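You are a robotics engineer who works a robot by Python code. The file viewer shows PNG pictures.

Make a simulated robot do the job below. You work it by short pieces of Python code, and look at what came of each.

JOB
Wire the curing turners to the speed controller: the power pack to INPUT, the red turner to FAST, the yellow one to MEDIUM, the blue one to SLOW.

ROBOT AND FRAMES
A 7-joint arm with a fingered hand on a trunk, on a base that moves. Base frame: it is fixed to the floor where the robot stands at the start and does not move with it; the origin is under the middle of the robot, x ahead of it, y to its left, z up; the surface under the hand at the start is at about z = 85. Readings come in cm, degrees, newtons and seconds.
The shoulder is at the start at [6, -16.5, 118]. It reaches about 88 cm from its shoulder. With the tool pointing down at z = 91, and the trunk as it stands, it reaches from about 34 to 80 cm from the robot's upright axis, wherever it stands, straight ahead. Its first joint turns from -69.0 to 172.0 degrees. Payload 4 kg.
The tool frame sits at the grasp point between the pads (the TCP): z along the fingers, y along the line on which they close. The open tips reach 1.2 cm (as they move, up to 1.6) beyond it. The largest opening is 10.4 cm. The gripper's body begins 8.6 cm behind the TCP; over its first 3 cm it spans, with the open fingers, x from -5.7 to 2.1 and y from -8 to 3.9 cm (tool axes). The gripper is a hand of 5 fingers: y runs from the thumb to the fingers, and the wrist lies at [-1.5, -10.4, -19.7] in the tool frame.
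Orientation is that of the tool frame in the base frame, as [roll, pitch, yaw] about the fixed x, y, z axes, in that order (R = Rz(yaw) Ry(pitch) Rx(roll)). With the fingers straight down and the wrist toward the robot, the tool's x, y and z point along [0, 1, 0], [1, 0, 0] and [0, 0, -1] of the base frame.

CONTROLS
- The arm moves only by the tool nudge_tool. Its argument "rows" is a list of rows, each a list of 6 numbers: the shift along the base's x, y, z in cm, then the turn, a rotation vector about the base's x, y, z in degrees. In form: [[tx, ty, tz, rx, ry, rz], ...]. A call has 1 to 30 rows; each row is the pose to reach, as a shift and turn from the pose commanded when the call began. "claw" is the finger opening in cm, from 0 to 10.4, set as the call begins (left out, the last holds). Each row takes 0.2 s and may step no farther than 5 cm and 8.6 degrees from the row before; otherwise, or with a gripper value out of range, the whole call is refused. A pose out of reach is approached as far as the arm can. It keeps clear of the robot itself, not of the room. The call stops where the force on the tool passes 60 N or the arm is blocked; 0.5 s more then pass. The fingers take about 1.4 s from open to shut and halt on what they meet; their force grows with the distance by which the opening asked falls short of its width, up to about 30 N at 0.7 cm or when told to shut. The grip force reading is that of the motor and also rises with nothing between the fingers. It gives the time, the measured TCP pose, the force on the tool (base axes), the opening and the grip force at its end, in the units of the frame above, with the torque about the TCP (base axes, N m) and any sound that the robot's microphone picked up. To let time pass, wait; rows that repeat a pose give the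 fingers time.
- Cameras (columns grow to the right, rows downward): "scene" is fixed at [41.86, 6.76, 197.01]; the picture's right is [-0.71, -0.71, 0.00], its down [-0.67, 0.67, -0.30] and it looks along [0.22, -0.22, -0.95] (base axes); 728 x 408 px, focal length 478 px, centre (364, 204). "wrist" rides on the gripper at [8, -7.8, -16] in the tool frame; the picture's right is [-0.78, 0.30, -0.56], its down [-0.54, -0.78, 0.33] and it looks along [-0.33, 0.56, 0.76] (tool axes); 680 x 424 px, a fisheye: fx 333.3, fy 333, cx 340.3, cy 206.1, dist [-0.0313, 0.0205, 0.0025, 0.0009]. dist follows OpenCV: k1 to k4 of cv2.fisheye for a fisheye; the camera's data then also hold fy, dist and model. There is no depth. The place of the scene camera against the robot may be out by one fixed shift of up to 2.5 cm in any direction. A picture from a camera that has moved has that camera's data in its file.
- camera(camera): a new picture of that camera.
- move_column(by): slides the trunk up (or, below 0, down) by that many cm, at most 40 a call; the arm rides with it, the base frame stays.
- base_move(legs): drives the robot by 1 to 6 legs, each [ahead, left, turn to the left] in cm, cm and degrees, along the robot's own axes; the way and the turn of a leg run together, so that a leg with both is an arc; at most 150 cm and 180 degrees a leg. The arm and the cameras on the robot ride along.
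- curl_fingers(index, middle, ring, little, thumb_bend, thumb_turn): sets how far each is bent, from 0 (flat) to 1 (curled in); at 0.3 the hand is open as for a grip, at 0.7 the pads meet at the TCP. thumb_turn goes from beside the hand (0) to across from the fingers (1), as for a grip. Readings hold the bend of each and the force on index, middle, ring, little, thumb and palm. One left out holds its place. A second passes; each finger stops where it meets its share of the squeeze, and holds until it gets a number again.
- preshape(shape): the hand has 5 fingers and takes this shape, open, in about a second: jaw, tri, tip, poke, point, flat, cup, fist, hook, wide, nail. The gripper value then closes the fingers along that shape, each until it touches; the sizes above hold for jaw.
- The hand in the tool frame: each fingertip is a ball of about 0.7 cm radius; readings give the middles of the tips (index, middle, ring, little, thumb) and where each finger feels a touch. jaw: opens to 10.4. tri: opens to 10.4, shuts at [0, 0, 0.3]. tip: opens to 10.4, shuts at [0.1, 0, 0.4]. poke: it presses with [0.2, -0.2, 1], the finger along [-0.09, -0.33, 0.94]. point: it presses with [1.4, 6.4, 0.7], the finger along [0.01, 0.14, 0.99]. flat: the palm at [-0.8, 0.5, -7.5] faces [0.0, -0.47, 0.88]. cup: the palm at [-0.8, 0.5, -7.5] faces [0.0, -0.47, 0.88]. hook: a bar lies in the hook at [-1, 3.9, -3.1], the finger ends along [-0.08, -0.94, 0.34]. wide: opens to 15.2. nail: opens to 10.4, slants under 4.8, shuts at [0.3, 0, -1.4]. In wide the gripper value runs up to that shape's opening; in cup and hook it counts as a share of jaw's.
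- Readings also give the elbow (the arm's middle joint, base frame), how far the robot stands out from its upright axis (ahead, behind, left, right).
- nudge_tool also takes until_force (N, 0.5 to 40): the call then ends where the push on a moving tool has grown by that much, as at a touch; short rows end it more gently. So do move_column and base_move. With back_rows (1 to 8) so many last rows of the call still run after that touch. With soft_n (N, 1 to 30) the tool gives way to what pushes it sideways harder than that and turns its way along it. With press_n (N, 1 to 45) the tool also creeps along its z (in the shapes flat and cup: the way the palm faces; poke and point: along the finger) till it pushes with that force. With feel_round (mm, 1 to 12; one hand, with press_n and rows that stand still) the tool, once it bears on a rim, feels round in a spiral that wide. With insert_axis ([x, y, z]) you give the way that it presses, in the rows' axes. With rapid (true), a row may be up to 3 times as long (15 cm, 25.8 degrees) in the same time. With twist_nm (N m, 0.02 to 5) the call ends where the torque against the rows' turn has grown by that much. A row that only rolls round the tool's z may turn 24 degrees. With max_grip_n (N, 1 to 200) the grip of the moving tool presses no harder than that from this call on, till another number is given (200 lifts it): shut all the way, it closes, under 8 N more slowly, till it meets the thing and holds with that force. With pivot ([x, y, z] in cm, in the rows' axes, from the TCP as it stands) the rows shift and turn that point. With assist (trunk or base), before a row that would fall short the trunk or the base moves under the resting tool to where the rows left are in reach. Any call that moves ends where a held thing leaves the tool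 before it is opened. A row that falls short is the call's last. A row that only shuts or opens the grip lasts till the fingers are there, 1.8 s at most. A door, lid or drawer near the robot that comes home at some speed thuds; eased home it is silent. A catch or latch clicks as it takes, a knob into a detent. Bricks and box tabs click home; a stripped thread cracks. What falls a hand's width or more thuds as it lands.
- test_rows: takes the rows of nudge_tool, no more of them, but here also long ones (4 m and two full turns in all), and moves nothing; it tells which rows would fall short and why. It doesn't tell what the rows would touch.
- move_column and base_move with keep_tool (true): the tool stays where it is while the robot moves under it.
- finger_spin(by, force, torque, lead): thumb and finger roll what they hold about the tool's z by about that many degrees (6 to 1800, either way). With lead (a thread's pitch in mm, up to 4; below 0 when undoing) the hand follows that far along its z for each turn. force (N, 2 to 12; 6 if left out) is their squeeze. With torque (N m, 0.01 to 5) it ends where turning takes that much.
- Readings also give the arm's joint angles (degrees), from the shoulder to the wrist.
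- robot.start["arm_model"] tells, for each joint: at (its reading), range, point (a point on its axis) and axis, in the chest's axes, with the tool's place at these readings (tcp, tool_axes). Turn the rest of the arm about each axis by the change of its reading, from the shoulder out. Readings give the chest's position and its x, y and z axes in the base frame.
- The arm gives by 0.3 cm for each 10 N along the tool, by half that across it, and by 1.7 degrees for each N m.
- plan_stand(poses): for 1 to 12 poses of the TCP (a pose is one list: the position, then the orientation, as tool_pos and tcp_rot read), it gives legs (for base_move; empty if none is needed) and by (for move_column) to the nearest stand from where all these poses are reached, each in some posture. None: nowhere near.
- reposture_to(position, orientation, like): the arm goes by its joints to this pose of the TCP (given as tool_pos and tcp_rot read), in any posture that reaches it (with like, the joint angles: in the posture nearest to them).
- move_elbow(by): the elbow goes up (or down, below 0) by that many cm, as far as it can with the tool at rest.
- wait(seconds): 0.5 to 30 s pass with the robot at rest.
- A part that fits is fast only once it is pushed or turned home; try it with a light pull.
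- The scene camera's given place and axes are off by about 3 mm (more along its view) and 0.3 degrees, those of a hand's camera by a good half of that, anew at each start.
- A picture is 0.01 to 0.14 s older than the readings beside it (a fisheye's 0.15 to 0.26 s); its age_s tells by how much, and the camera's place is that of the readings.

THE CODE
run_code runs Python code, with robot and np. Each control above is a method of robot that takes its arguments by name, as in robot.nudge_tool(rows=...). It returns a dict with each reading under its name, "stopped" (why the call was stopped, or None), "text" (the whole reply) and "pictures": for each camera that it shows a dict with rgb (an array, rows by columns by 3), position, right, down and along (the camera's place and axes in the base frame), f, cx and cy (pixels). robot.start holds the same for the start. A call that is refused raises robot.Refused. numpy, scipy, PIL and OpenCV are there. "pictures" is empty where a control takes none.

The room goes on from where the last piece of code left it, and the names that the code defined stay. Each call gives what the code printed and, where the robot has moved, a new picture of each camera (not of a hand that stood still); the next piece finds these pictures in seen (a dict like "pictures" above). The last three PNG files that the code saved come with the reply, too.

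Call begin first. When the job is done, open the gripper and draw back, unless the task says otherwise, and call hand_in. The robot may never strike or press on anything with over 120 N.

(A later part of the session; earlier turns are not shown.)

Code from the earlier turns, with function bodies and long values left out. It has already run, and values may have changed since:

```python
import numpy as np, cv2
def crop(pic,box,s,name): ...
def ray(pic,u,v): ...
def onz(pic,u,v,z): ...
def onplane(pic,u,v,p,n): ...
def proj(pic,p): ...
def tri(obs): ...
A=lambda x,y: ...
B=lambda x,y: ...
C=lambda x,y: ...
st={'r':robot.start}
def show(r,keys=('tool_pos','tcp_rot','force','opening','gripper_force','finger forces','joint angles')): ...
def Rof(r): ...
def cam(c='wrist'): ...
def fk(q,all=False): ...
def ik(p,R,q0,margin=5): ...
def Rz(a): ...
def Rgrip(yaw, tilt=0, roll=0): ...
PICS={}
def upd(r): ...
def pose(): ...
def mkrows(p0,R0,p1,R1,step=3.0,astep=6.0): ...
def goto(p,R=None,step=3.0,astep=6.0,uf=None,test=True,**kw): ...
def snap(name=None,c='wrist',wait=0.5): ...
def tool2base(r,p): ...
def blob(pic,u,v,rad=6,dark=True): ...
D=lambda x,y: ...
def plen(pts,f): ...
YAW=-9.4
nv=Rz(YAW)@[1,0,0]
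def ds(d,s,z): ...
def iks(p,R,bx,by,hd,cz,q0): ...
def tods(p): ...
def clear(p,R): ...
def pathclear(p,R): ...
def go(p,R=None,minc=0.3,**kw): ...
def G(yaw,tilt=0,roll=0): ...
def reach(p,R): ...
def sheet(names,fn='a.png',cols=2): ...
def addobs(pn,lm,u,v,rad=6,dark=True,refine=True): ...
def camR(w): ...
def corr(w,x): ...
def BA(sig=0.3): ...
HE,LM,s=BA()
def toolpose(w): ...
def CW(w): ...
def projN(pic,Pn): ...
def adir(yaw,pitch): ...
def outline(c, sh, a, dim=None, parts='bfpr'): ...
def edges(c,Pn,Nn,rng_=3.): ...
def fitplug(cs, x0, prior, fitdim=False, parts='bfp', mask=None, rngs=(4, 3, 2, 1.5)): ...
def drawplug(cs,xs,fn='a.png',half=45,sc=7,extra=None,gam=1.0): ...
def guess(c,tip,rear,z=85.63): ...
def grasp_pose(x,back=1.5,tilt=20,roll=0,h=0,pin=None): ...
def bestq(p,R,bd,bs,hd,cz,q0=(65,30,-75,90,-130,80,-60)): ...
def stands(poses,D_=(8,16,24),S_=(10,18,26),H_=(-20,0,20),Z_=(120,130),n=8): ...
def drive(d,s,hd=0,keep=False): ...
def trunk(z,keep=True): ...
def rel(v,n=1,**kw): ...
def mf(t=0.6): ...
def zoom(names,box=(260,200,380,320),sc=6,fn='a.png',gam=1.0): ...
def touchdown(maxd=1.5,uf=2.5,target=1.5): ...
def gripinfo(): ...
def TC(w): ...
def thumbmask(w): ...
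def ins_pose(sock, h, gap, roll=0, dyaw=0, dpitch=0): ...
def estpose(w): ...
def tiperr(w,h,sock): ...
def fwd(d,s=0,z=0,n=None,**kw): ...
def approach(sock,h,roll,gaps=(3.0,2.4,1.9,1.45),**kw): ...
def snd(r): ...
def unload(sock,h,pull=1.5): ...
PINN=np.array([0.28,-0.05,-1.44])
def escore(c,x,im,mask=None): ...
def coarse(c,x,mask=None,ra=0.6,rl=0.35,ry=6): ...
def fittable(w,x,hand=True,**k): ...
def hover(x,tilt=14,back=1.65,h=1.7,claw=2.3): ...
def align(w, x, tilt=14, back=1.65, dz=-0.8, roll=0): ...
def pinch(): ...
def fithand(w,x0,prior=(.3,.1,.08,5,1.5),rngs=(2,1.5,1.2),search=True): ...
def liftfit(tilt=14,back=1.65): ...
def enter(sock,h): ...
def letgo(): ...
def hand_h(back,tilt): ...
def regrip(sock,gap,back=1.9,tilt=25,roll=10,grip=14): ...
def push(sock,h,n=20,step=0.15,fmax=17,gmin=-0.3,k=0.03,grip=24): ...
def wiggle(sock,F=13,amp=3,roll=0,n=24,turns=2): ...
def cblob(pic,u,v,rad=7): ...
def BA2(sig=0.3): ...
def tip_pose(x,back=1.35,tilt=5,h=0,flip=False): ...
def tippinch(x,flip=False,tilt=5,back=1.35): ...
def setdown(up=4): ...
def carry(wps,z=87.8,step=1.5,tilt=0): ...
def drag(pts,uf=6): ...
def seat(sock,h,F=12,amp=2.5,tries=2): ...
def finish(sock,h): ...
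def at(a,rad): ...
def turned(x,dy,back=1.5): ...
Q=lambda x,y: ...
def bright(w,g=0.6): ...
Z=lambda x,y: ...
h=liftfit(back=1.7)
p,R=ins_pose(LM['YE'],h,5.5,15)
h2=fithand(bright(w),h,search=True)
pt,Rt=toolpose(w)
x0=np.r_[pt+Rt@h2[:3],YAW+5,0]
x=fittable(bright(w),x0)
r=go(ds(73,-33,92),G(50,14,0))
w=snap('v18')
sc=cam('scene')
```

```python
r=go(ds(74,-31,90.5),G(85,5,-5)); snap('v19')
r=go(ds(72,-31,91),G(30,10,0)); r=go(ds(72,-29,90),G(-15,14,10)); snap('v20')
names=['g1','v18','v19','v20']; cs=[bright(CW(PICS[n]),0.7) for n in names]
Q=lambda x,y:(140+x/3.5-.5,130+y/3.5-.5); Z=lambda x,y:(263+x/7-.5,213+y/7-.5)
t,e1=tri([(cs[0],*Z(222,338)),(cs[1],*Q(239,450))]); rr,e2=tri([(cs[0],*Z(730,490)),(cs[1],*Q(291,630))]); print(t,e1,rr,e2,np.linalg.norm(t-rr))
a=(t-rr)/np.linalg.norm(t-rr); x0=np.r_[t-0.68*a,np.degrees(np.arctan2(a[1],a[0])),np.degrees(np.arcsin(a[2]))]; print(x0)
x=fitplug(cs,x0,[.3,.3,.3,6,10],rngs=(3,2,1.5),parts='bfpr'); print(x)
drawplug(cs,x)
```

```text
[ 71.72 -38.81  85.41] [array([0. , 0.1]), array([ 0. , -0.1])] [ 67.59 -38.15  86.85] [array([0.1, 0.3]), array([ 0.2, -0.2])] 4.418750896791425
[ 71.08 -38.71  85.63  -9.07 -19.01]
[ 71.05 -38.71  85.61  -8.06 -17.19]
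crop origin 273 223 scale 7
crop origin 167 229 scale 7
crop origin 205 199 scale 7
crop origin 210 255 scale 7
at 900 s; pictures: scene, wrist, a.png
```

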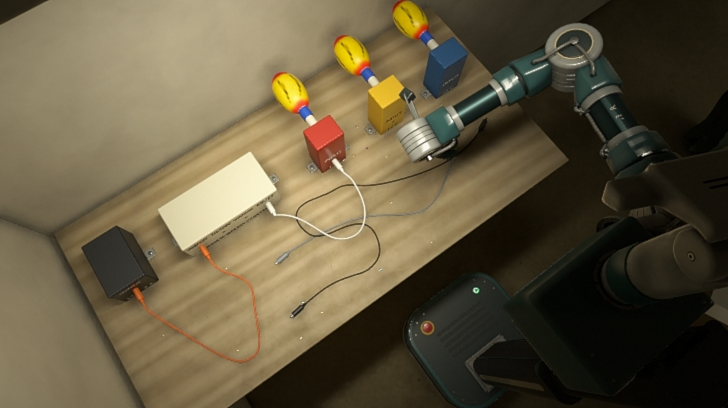

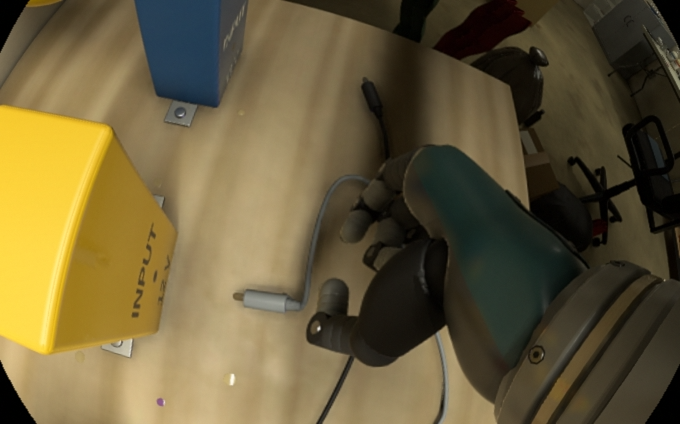

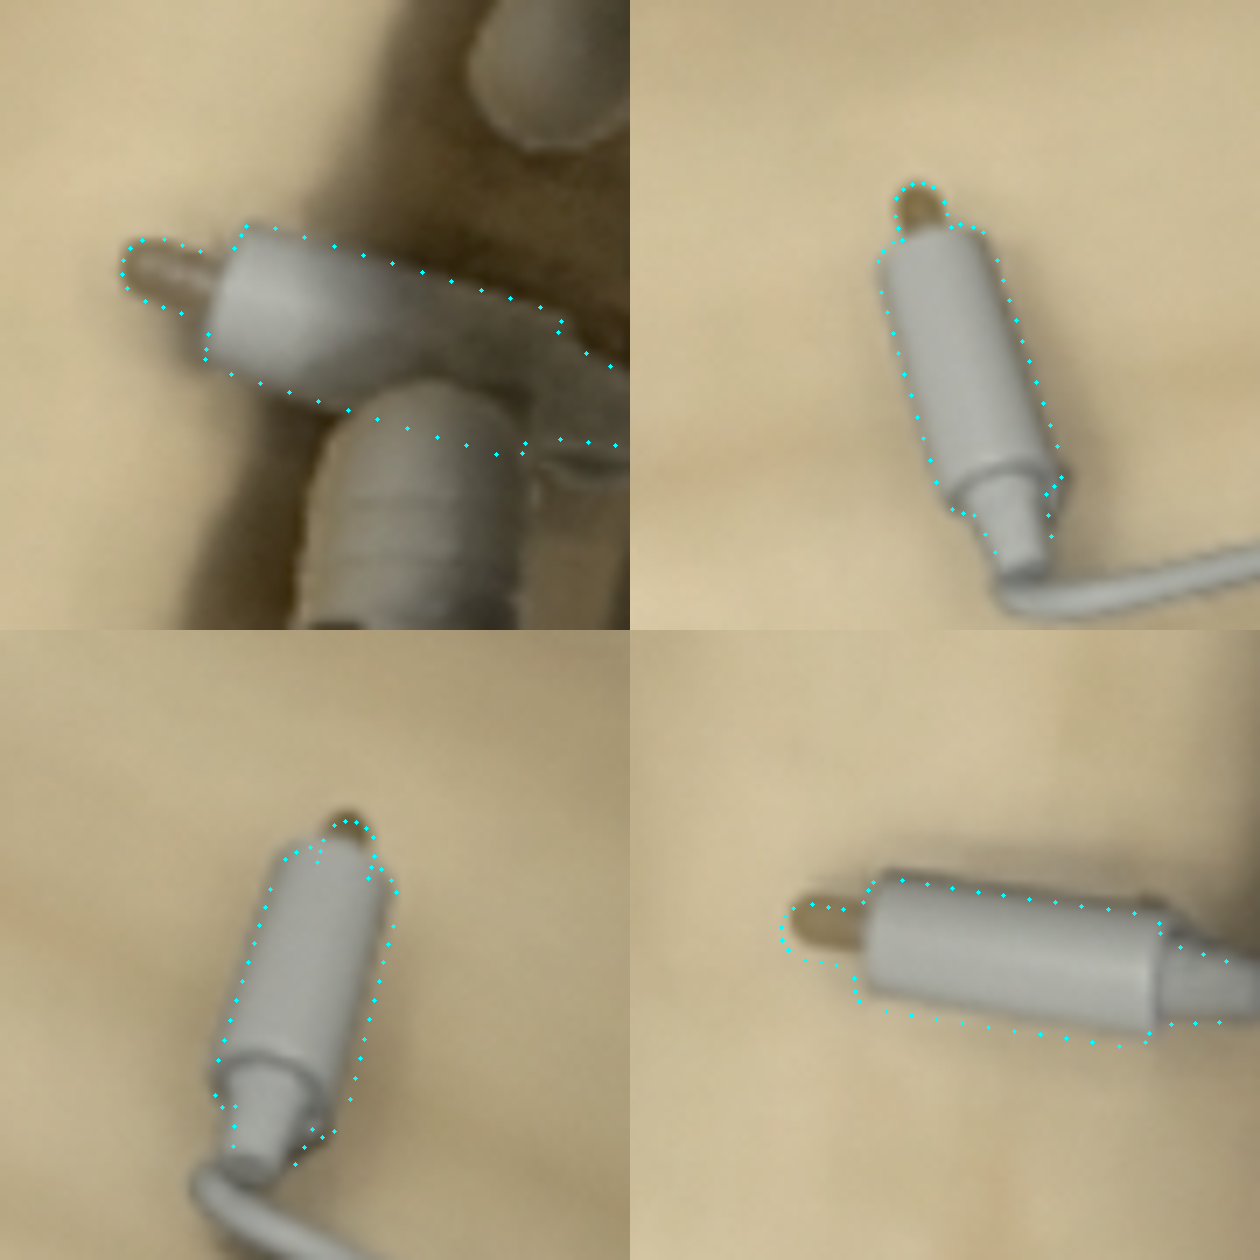

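```python
xg=x.copy(); xg[4]=-17.5; xg[2]=85.63
def air_pose(x,back=1.7,tilt=2):
    R=Rgrip(x[3],tilt,0); c=x[:3]-back*adir(x[3],x[4]); return c-R@np.array([0.28,-0.05,-1.42]),R
p,R=air_pose(xg); print(clear(p,R))
go(p+[0,0,3.5],R,claw=2.3,minc=0); goto(p+[0,0,2],R,step=1); E=[]
for k in range(3):
    rel([0,0,-0.6],2,until_force=3); w=snap('g1'); pt,Rt=estpose(w); E.append(pt-p-[0,0,2-0.6*(k+1)]); print(E[-1],st['r']['finger forces'])
m=np.mean(E,0); rel(-m-[0,0,0.2],2); w=snap('g2'); pt,Rt=estpose(w)
hh=np.r_[np.array([0.28,-0.05,-1.42])+1.7*adir(0,19.5),0,19.5]
hf=fitplug([bright(TC(w))],hh,[.2,.2,.02,4,.5],rngs=(3,2,1.5),mask=thumbmask(w)); print(hh,hf)
drawplug([TC(w)],hh,half=55,sc=7,gam=0.6)
```

```text
(np.float64(0.6285244281028723), 'pip', 'table')
[-0.02  0.02  0.01] [0.0, 0.0, 0.1, 0.0, 0.1, 0.0]
[0.04 0.05 0.02] [0.1, 0.1, 0.0, 0.1, 0.1, 0.1]
[0.05 0.1  0.07] [0.0, 0.0, 0.0, 0.1, 0.0, 0.0]
[ 1.88 -0.05 -0.85  0.   19.5 ] [ 1.92 -0.04 -0.86  0.98 19.48]
crop origin 272 198 scale 7
at 908 s; pictures: scene, wrist, a.png
```

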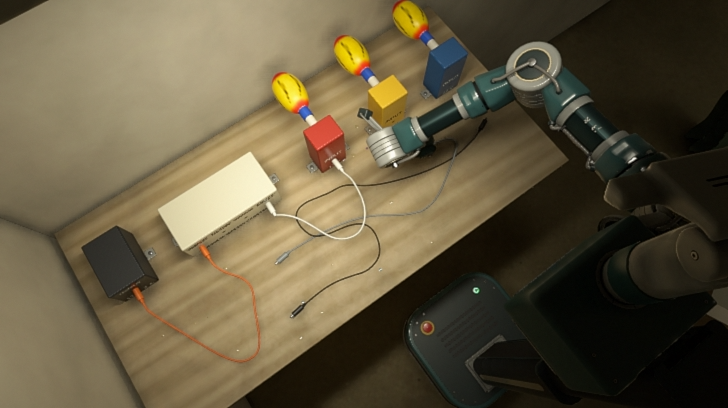

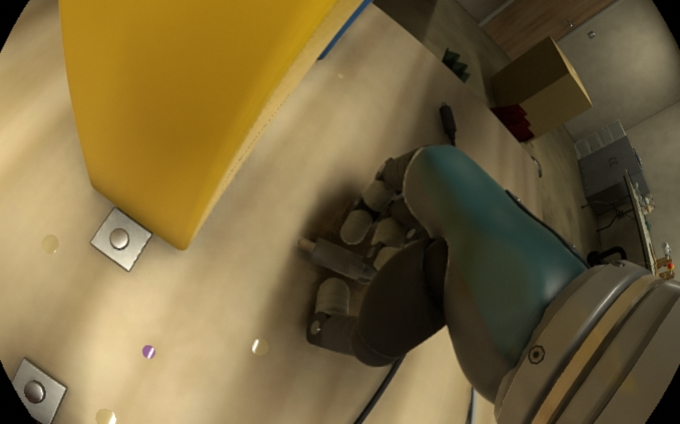

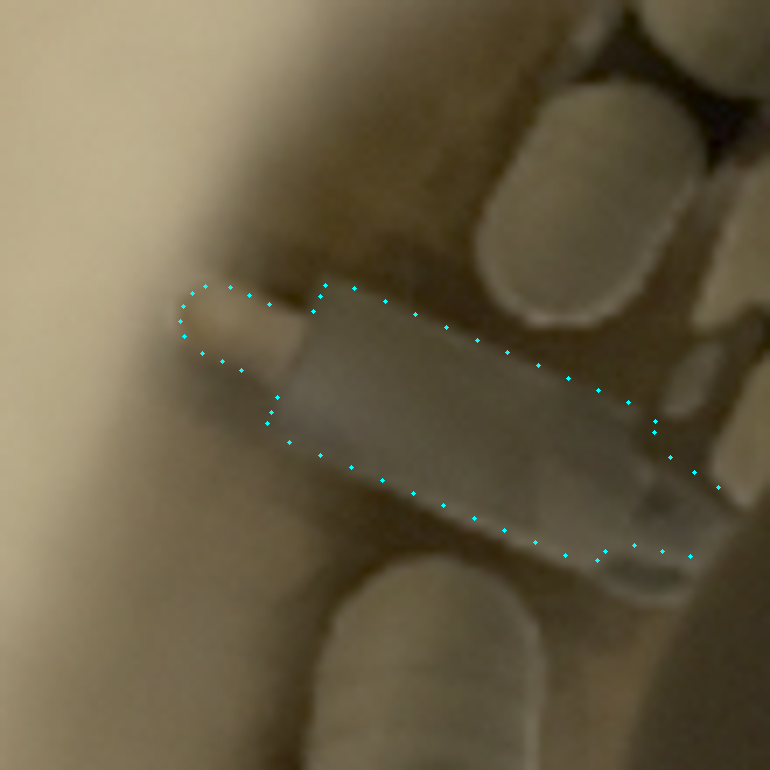

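```python
yv=pose()[1][:,1]; rel(yv*0.12)
r=rel([0,0,0],4,claw=0,max_grip_n=7); snap('g4'); gripinfo()
rel([0,0,3],4); snap('g5'); gripinfo()
h=np.array([1.9,-0.22,-0.85,-1.0,19.5])
p,R=ins_pose(LM['YE'],h,5.5,15); r=go(p,R,step=1.5,astep=3); gripinfo()
w=snap('i1'); h2=fithand(bright(w),h,search=True); print(h,h2)
drawplug([TC(w)],h2,'b.png',half=45,sc=8,gam=0.6); zoom(['g4','g5','i1'],box=(270,190,390,310),sc=4,gam=0.55)
```

```text
open 0.81 gf 6.9 ff [6.0, 0.0, 0.0, 0.0, 5.9, 0.0] tips [0.45, 1.04, -1.41] [0.33, -1.33, -1.55] touch [[0.43, 0.55, -1.4], None, None, None, [0.25, -0.73, -1.5]] stopped None
open 0.8 gf 7.0 ff [6.0, 0.0, 0.0, 0.1, 6.2, 0.1] tips [0.45, 1.04, -1.41] [0.33, -1.33, -1.55] touch [[0.39, 0.46, -1.44], None, None, None, [0.25, -0.72, -1.47]] stopped None
open 0.8 gf 7.0 ff [6.0, 0.0, 0.1, 0.0, 6.1, 0.0] tips [0.45, 1.04, -1.41] [0.33, -1.33, -1.55] touch [[0.36, 0.5, -1.39], None, None, None, [0.42, -0.7, -1.55]] stopped None
[ 1.9  -0.22 -0.85 -1.   19.5 ] [ 1.96 -0.11 -0.82 -2.78 18.14]
crop origin 281 208 scale 8
at 915 s; pictures: scene, wrist, b.png, a.png
```

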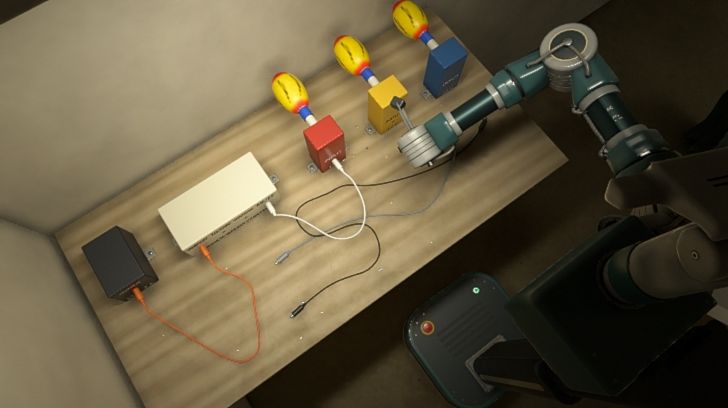

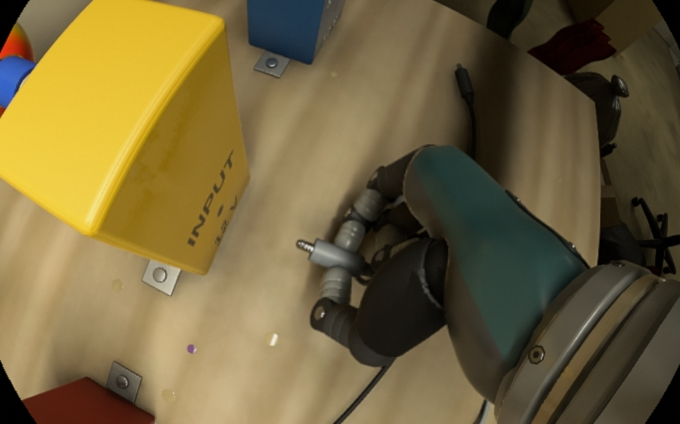

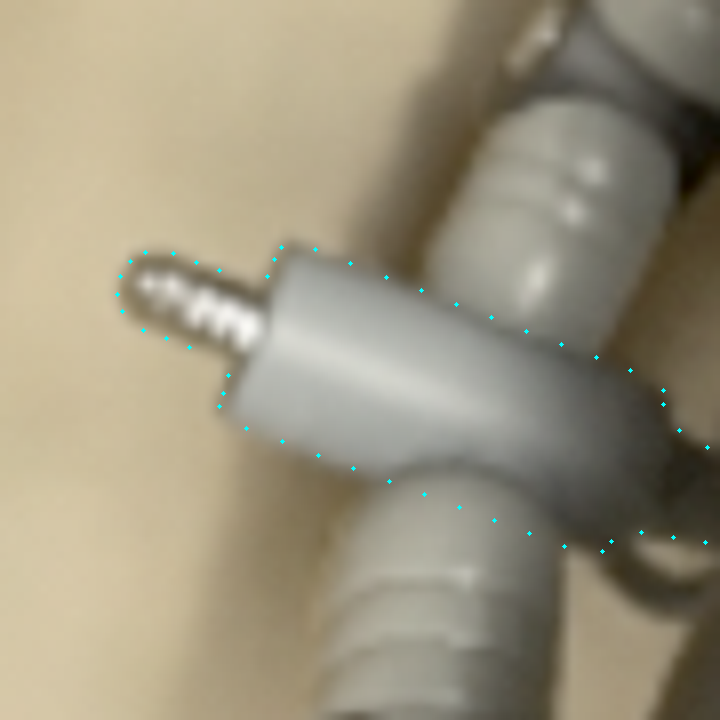

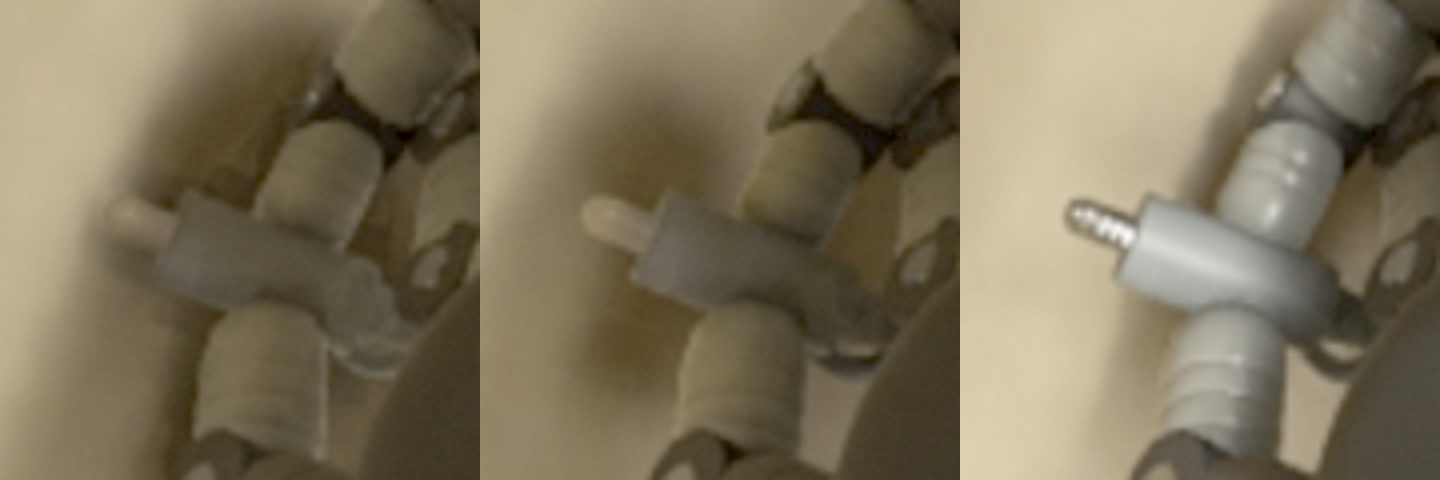

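```python
import inspect
print(h, h2)
r=robot.wait(seconds=0.5)
print(r['text'])
snap('a0')
```

```text
[ 1.9  -0.22 -0.85 -1.   19.5 ] [ 1.96 -0.11 -0.82 -2.78 18.14]
time: 915.8
tool_pos: [69.69, -38.2, 87.54]
tcp_rot: [-163.9, -18.4, -16.1]
force: [0.6, 0.4, 0.0]
mean force: [-0.17, -0.08, -0.44]
ft_torque: [0.01, -0.02, -0.03]
opening: 0.8
gripper_force: 7.2
shape: nail
bend: [0.75, 1.0, 1.0, 1.0, 0.5, 1.0]
finger forces: [5.9, 0.0, 0.1, 0.0, 6.0, 0.0]
fingertips: [[0.45, 1.04, -1.41], [-0.78, -0.23, -5.8], [-2.57, -0.49, -6.56], [-3.73, -0.45, -7.05], [0.33, -1.33, -1.55]]
touch: [[0.37, 0.43, -1.44], -, -, -, [0.33, -0.62, -1.49]]
joint angles: [82.4, 21.6, -111.5, 99.8, -119.7, 89.2, 5.8]
elbow: [51.75, -58.75, 120.14]
trunk travel left (down, up): [-75.0, 16.0]
robot x, y, heading: [18.57, -25.59, -9.2]
stands out: [53.0, 24.0, 24.0, 34.4]
chest position: [19.27, -25.97, 125.5]
chest axes: [[0.9869, -0.1615, -0.0029], [0.1615, 0.9869, 0.0016], [0.0026, -0.0021, 1.0]]
at 916 s; pictures: scene, wrist
```

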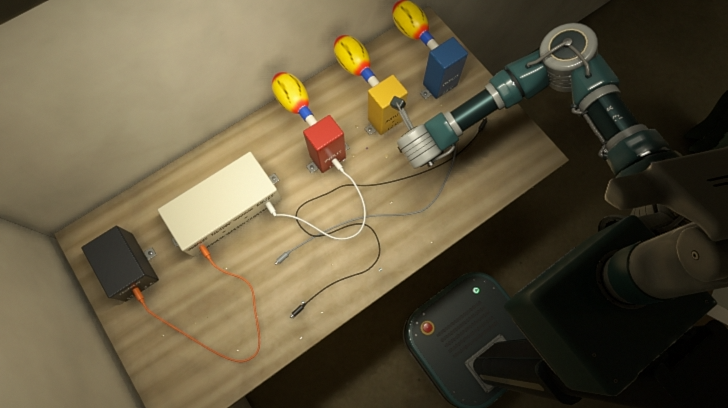

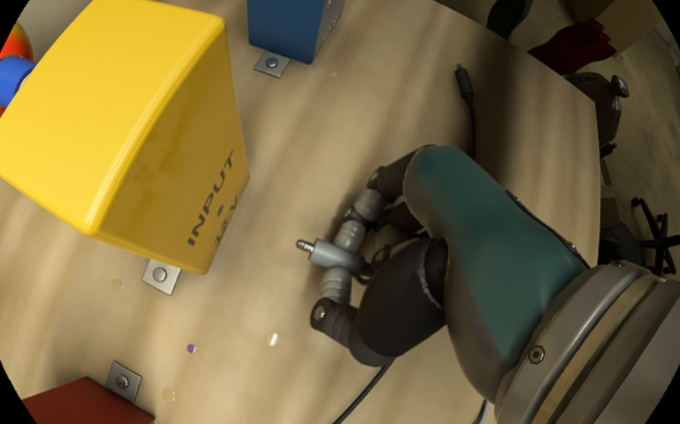

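```python
h3=fithand(PICS['a0'],np.array(h2),search=False); print(h3)
h=(np.array(h2)+h3)/2
w=approach(LM['YE'],h,15)
drawplug([TC(w)],h,'b.png',half=45,sc=8,gam=0.7)
e=enter(LM['YE'],h)
```

```text
[ 1.97 -0.11 -0.82 -3.28 17.13]
  err [ 0.06  0.09 -0.   -0.05  0.11]
  err [-0.01  0.1   0.07 -0.07  0.14]
  err [ 0.03  0.14 -0.02 -0.06  0.12]
  err [ 0.1   0.01 -0.03 -0.05  0.17]
mean [ 0.05  0.08  0.01 -0.06  0.13]
crop origin 281 208 scale 8
contact F [-0.32 -0.22 -0.04] [ 0.67  0.03 -0.01 -0.15  0.11] True
open 0.74 gf 7.3 ff [5.8, 0.0, 0.0, 0.1, 5.5, 0.0] tips [0.41, 1.0, -1.28] [0.3, -1.31, -1.55] touch [[0.39, 0.53, -1.4], None, None, None, [0.31, -0.72, -1.52]] stopped None
at 925 s; pictures: scene, wrist, b.png, a.png
```

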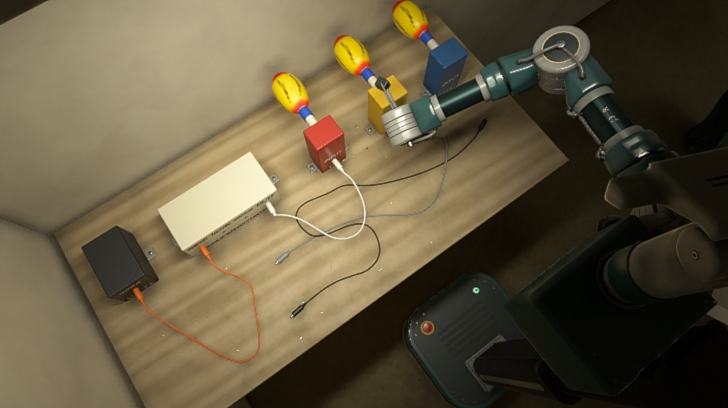

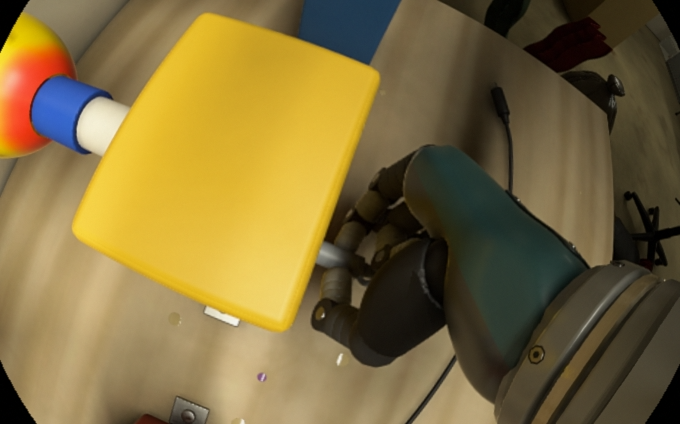

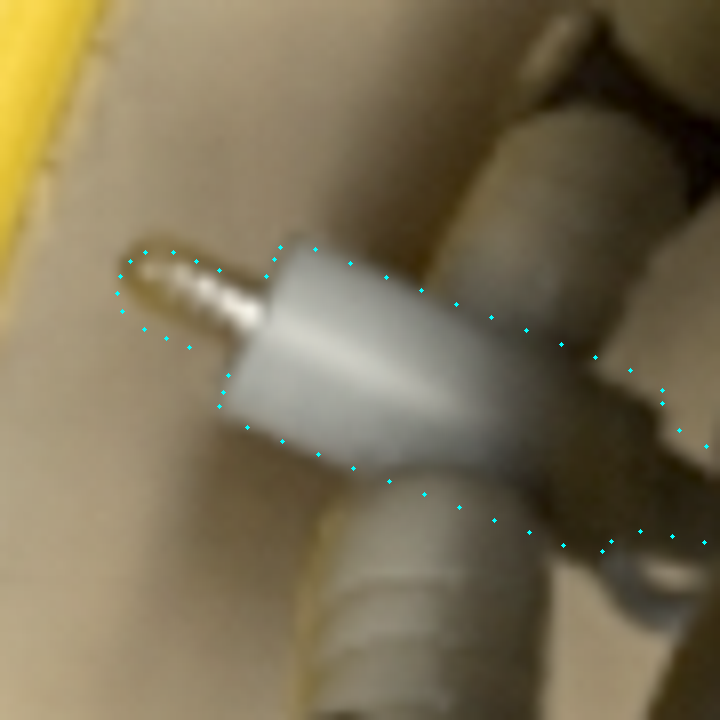

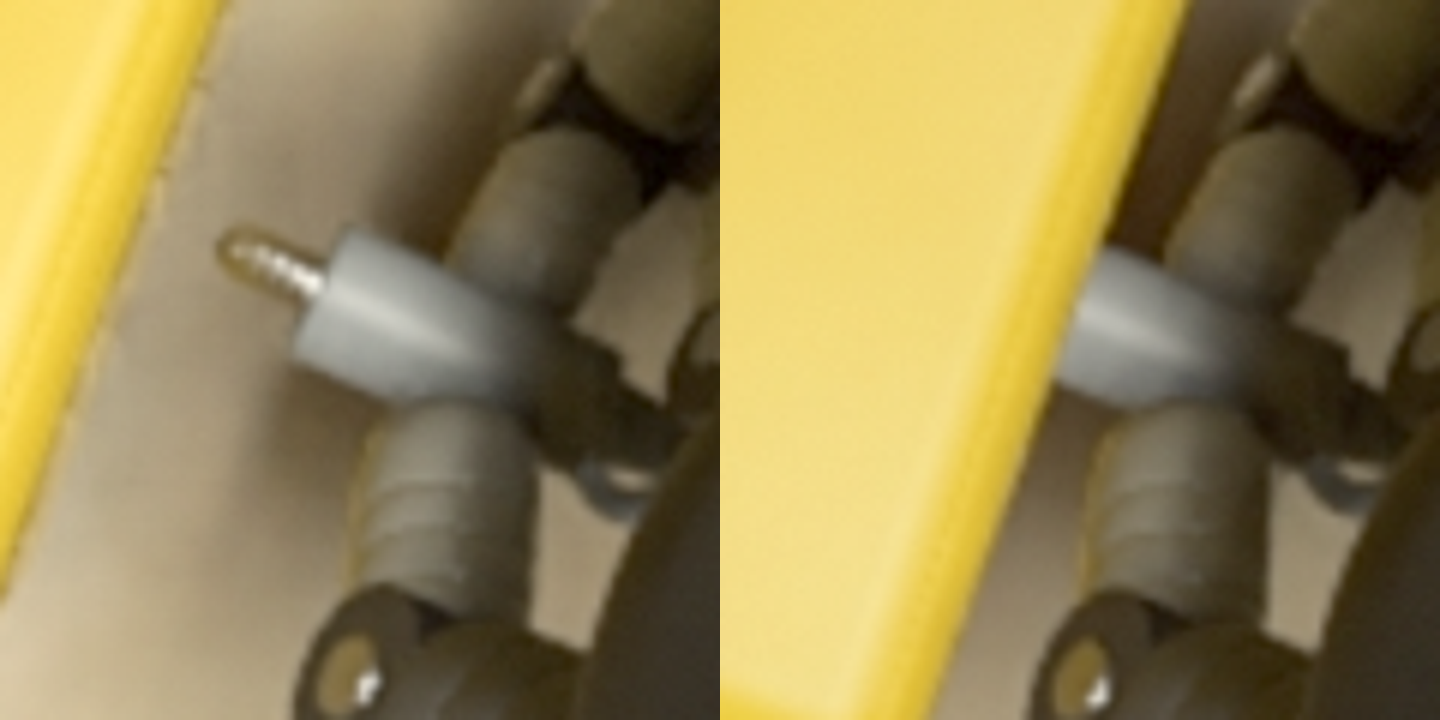

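```python
ok=seat(LM['YE'],h,F=13,amp=2.5,tries=2); print(ok)
```

```text
pre [-4.82  0.01 -0.01] [ 0.57  0.01 -0.01]
open 0.61 gf 24.1 ff [22.6, 0.0, 0.0, 0.0, 21.6, 0.1] tips [0.47, 0.94, -1.44] [0.33, -1.19, -1.59] touch [[0.35, 0.64, -1.42], None, None, None, [0.26, -0.68, -1.56]] stopped None
None ['heard: snap'] [-12.18  -1.71  -0.9 ]
[-12.6   -1.84  -0.97] [-0.38 -0.1  -0.08 -0.15  0.1 ] ['heard: snap']
open 0.62 gf 24.0 ff [23.3, 0.0, 0.1, 0.0, 21.1, 0.0] tips [0.47, 0.94, -1.44] [0.22, -1.22, -1.6] touch [[0.26, 0.6, -1.46], None, None, None, [0.23, -0.7, -1.55]] stopped None
True
at 935 s; pictures: scene, wrist, a.png
```

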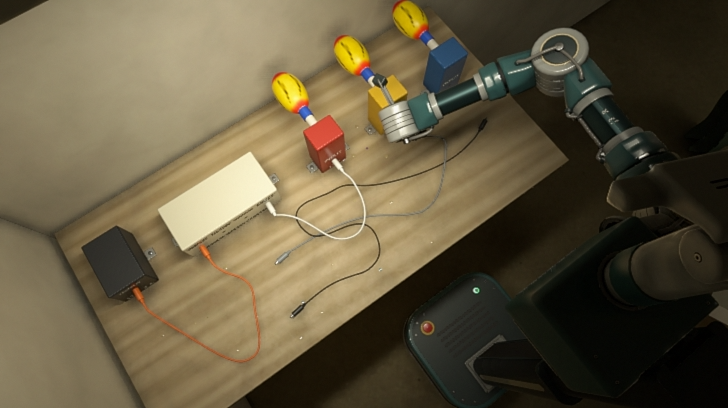

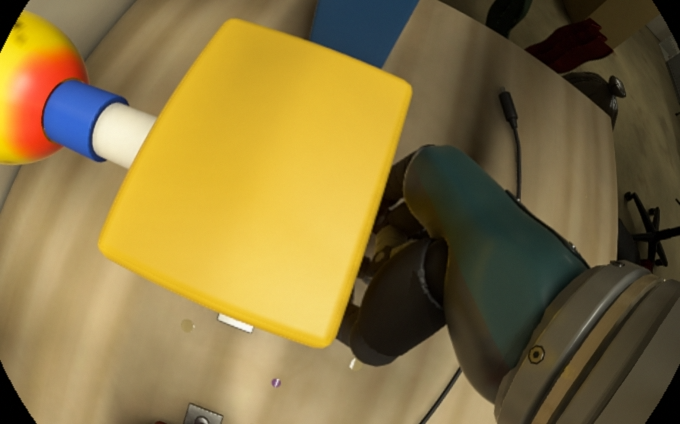

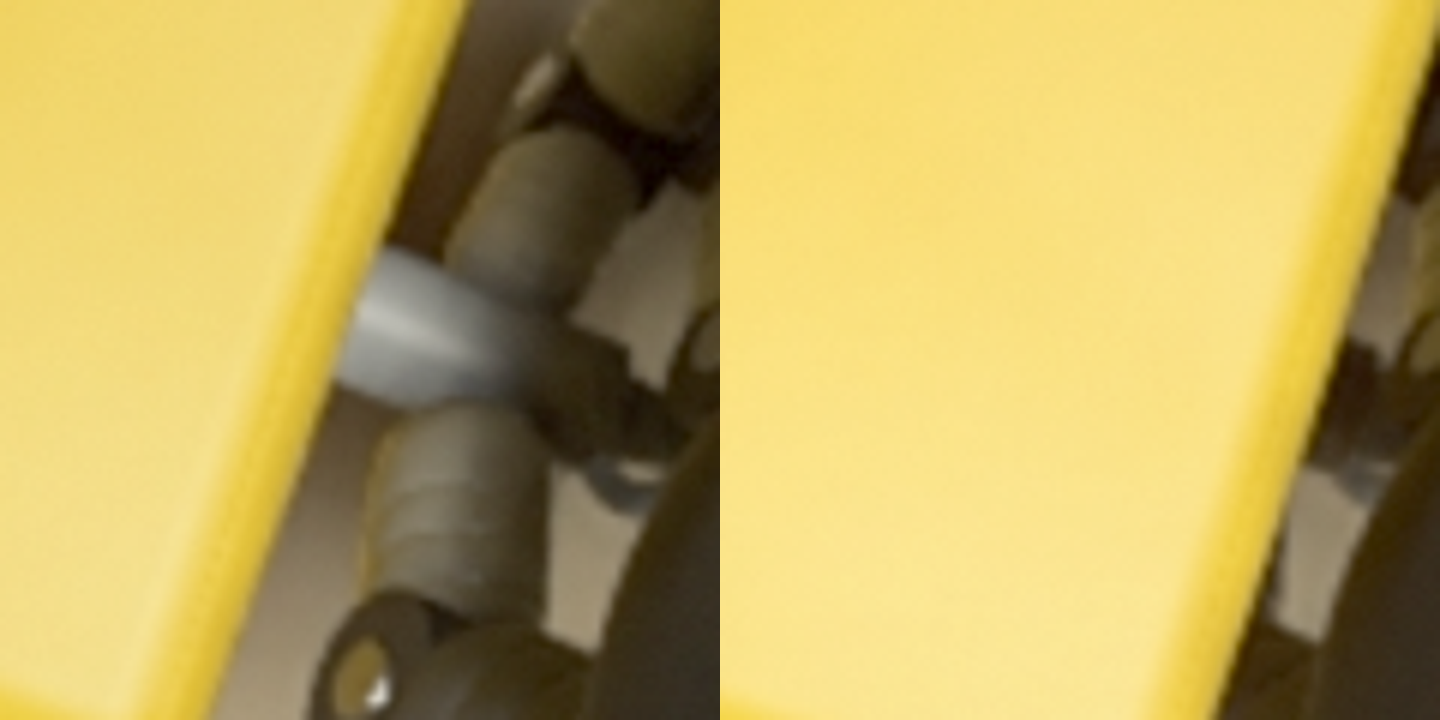

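```python
finish(LM['YE'],h)
```

```text
unloaded F [ 1.15 -0.85 -1.37] [-0.07 -0.01 -0.05]
[] [-0.4, -0.3, -0.7]
at 944 s; pictures: scene, wrist
```

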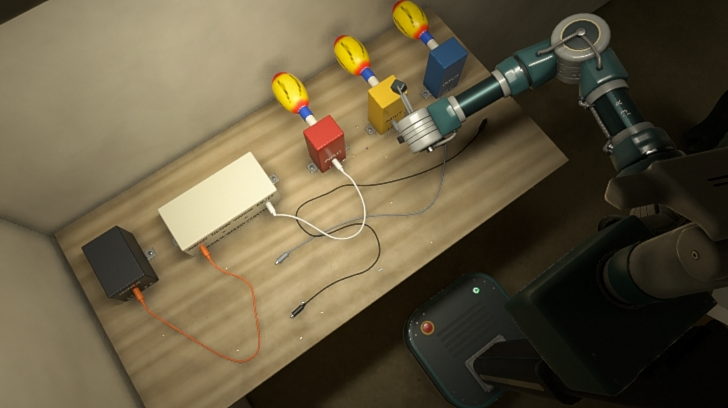

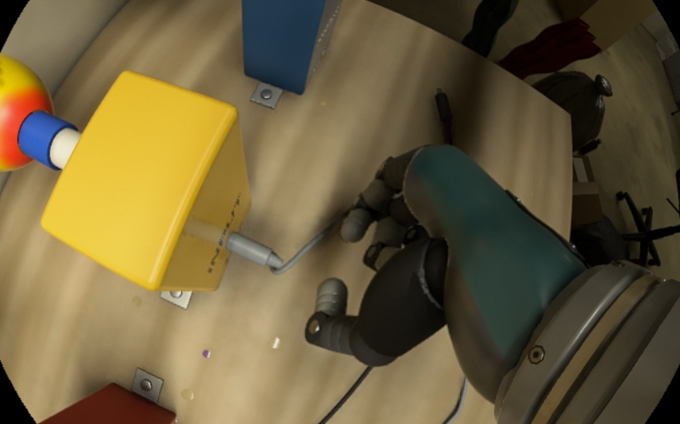

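```python
p,R=pose(); go(p-6*nv+[0,0,6],R)
c=cam('scene')
crop(c,(240,170,420,330),6,'a.png')
```

```text
at 945 s; pictures: scene, wrist, a.png
```

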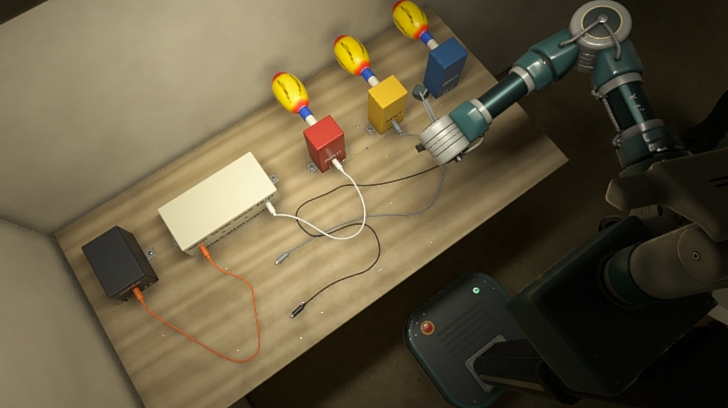

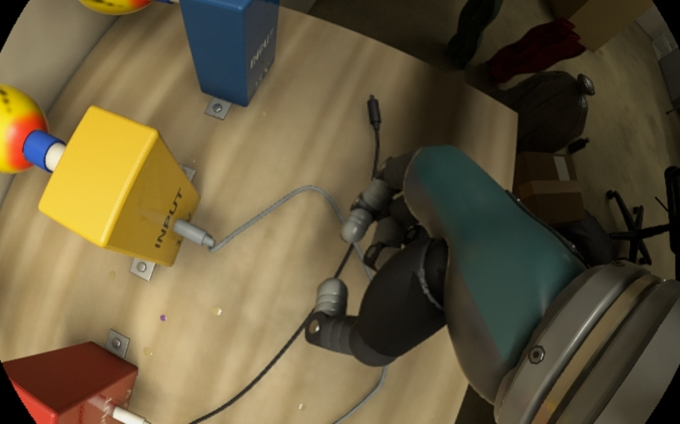

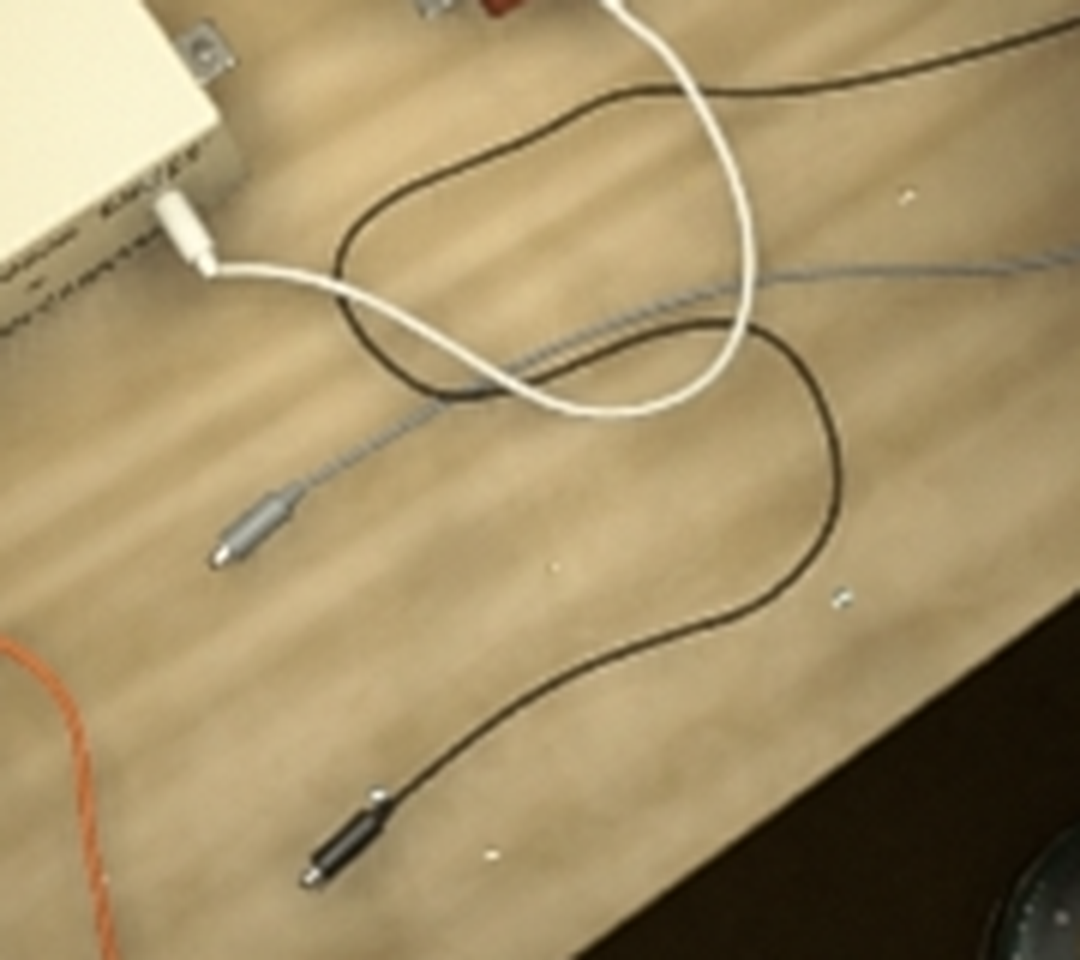

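```python
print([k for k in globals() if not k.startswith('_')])
x=guess(c,(240+213/6,170+565/6),(240+292/6,170+497/6)); print(x,tods(x[:3]),x[3]-YAW)
xb=guess(c,(240+305/6,170+885/6),(240+382/6,170+812/6)); print(xb,tods(xb[:3]),xb[3]-YAW)
hh=np.array([1.92,-0.25,-0.97,-1.5,13.7])
P=[grasp_pose(x,h=0,tilt=14,pin=PINN,back=1.7),grasp_pose(x,h=5,tilt=14,pin=PINN,back=5)]
o=stands(P,D_=(12,16,20,24),S_=(14,20,26),H_=(-10,0),Z_=(122,126),n=6)
P2=P+[ins_pose(LM['ME'],hh,0,8)]
o=stands(P2,D_=(16,20,24),S_=(20,26),H_=(-10,0,10),Z_=(122,126),n=6)
```

```text
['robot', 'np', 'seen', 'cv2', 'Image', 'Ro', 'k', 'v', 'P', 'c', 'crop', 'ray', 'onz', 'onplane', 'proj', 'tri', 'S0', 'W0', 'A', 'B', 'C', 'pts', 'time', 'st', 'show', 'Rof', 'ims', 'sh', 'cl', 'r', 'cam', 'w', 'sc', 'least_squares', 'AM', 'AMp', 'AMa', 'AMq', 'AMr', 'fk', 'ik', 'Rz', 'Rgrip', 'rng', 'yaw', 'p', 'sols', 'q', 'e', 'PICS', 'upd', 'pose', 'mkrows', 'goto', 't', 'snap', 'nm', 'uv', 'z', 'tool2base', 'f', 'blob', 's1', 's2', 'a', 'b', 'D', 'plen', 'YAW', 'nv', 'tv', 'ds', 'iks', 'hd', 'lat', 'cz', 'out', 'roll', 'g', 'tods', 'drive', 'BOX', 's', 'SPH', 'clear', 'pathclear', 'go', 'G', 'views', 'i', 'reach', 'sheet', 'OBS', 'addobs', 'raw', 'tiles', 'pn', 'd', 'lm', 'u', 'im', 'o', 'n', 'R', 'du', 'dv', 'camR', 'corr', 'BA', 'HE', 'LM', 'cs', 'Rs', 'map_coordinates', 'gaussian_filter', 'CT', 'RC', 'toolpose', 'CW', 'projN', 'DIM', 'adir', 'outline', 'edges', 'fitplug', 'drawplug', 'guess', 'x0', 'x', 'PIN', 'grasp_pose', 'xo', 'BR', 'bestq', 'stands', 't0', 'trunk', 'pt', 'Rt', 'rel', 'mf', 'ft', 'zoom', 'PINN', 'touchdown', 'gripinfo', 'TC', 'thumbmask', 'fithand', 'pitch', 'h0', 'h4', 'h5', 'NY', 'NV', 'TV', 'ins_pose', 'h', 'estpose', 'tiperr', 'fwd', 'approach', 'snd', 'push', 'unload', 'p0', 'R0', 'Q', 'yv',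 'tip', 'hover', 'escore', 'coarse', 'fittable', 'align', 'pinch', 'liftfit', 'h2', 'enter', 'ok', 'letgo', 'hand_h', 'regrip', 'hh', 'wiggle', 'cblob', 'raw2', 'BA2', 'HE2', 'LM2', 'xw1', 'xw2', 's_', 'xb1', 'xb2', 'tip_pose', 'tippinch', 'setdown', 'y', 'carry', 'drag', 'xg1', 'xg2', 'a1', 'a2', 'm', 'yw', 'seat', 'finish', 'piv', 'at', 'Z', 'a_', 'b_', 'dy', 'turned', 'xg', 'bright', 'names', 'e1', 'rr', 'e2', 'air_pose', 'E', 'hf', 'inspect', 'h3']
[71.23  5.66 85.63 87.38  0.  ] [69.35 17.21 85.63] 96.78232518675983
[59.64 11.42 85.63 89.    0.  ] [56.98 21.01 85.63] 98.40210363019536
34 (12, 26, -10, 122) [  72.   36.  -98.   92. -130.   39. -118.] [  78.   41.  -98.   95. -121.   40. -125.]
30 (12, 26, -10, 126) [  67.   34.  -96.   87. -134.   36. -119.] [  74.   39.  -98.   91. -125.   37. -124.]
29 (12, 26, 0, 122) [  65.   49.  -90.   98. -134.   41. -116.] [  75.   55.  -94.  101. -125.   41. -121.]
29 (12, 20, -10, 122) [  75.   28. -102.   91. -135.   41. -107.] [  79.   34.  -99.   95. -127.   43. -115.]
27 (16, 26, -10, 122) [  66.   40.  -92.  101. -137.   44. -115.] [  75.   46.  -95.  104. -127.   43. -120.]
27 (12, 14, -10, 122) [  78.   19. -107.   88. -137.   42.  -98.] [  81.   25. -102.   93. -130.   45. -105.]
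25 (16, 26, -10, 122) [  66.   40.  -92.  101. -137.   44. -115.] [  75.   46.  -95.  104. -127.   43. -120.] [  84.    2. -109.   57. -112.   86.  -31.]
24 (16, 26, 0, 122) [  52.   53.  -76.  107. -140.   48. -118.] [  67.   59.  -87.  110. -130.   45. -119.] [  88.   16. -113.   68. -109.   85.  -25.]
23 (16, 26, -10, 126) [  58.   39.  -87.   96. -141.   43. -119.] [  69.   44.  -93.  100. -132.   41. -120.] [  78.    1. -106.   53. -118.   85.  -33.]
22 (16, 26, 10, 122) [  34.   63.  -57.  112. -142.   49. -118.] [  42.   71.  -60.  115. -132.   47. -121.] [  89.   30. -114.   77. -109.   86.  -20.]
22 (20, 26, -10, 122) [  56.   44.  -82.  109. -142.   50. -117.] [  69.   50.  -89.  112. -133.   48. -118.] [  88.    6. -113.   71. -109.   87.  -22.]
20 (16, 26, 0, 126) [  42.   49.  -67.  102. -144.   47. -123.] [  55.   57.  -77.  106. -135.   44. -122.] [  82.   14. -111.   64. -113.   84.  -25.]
at 945 s; pictures: none, as the robot has not moved
```

```python
p,R=pose(); print(tods(p)); go(p+[0,0,3],R)
drive(16,25,0); trunk(122)
p,R=grasp_pose(x,h=6,tilt=14,pin=PINN,back=5)
p0,R0=pose(); print(tods(p0))
go(ds(62,14,96),G(50,14,0)); r=go(p,R); show(r)
w=snap('l1'); print(proj(w,x[:3]))
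```

```text
[ 69.38 -26.97  97.49]
drive None [16.56 24.81  0.  ] 0.20000000000000107 [47.7, 24.0, 24.0, 37.3]
trunk None [20.59, 21.76, 121.86]
[ 63.11  20.56 100.32]
stopped: None | tool_pos=[71.09, 0.81, 90.18] tcp_rot=[179.7, -14.3, 87.8] force=[0.7, -0.6, -0.6] opening=2.42 gripper_force=0.1 finger forces=[0.1, 0.0, 0.0, 0.0, 0.0, 0.0] joint angles=[96.7, 55.0, -122.9, 112.8, -135.7, 35.0, -97.3]
[245.6  258.22]
at 955 s; pictures: scene, wrist
```

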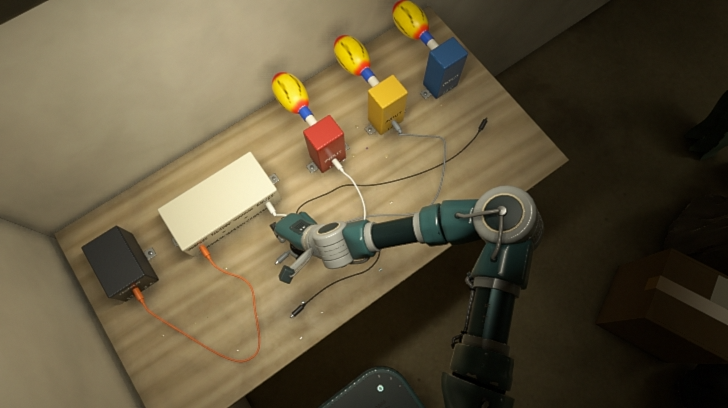

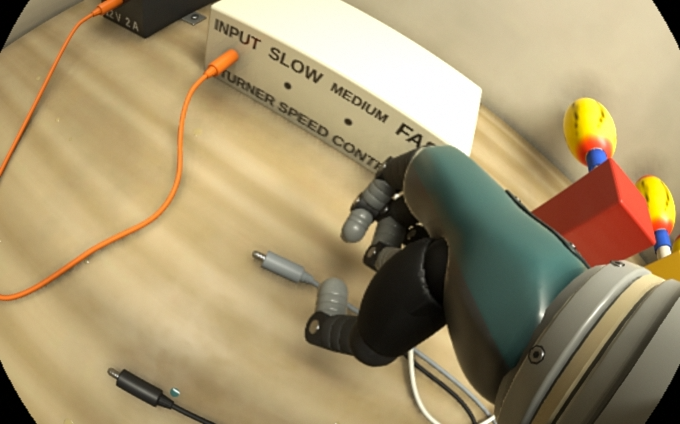

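```python
x=fittable(w,guess(CW(w),(253,254),(305,276))); print(x,tods(x[:3]))
drawplug([CW(w)],x,'b.png',half=55,sc=7,gam=0.8)
xb=fittable(w,guess(CW(w),(108,371),(163,400))); print(xb,tods(xb[:3]))
x=hover(x,back=1.65,claw=2.2)
```

```text
[71.79  4.35 85.64 87.56  0.03] [70.12 16.02 85.64]
crop origin 219 208 scale 7
[60.26 10.12 85.64 87.53 -0.02] [57.8  19.83 85.64]
stopped: None | tool_pos=[71.94, 2.85, 85.91] tcp_rot=[179.8, -13.7, 87.6] force=[-0.5, -0.5, -0.1] opening=2.22 gripper_force=0.0 finger forces=[0.1, 0.0, 0.0, 0.0, 0.1, 0.1] joint angles=[88.4, 50.0, -119.8, 108.6, -143.9, 35.9, -91.0]
[71.67  4.58 85.64 88.11 -0.03]
crop origin 262 211 scale 7
at 958 s; pictures: scene, wrist, b.png, a.png
```

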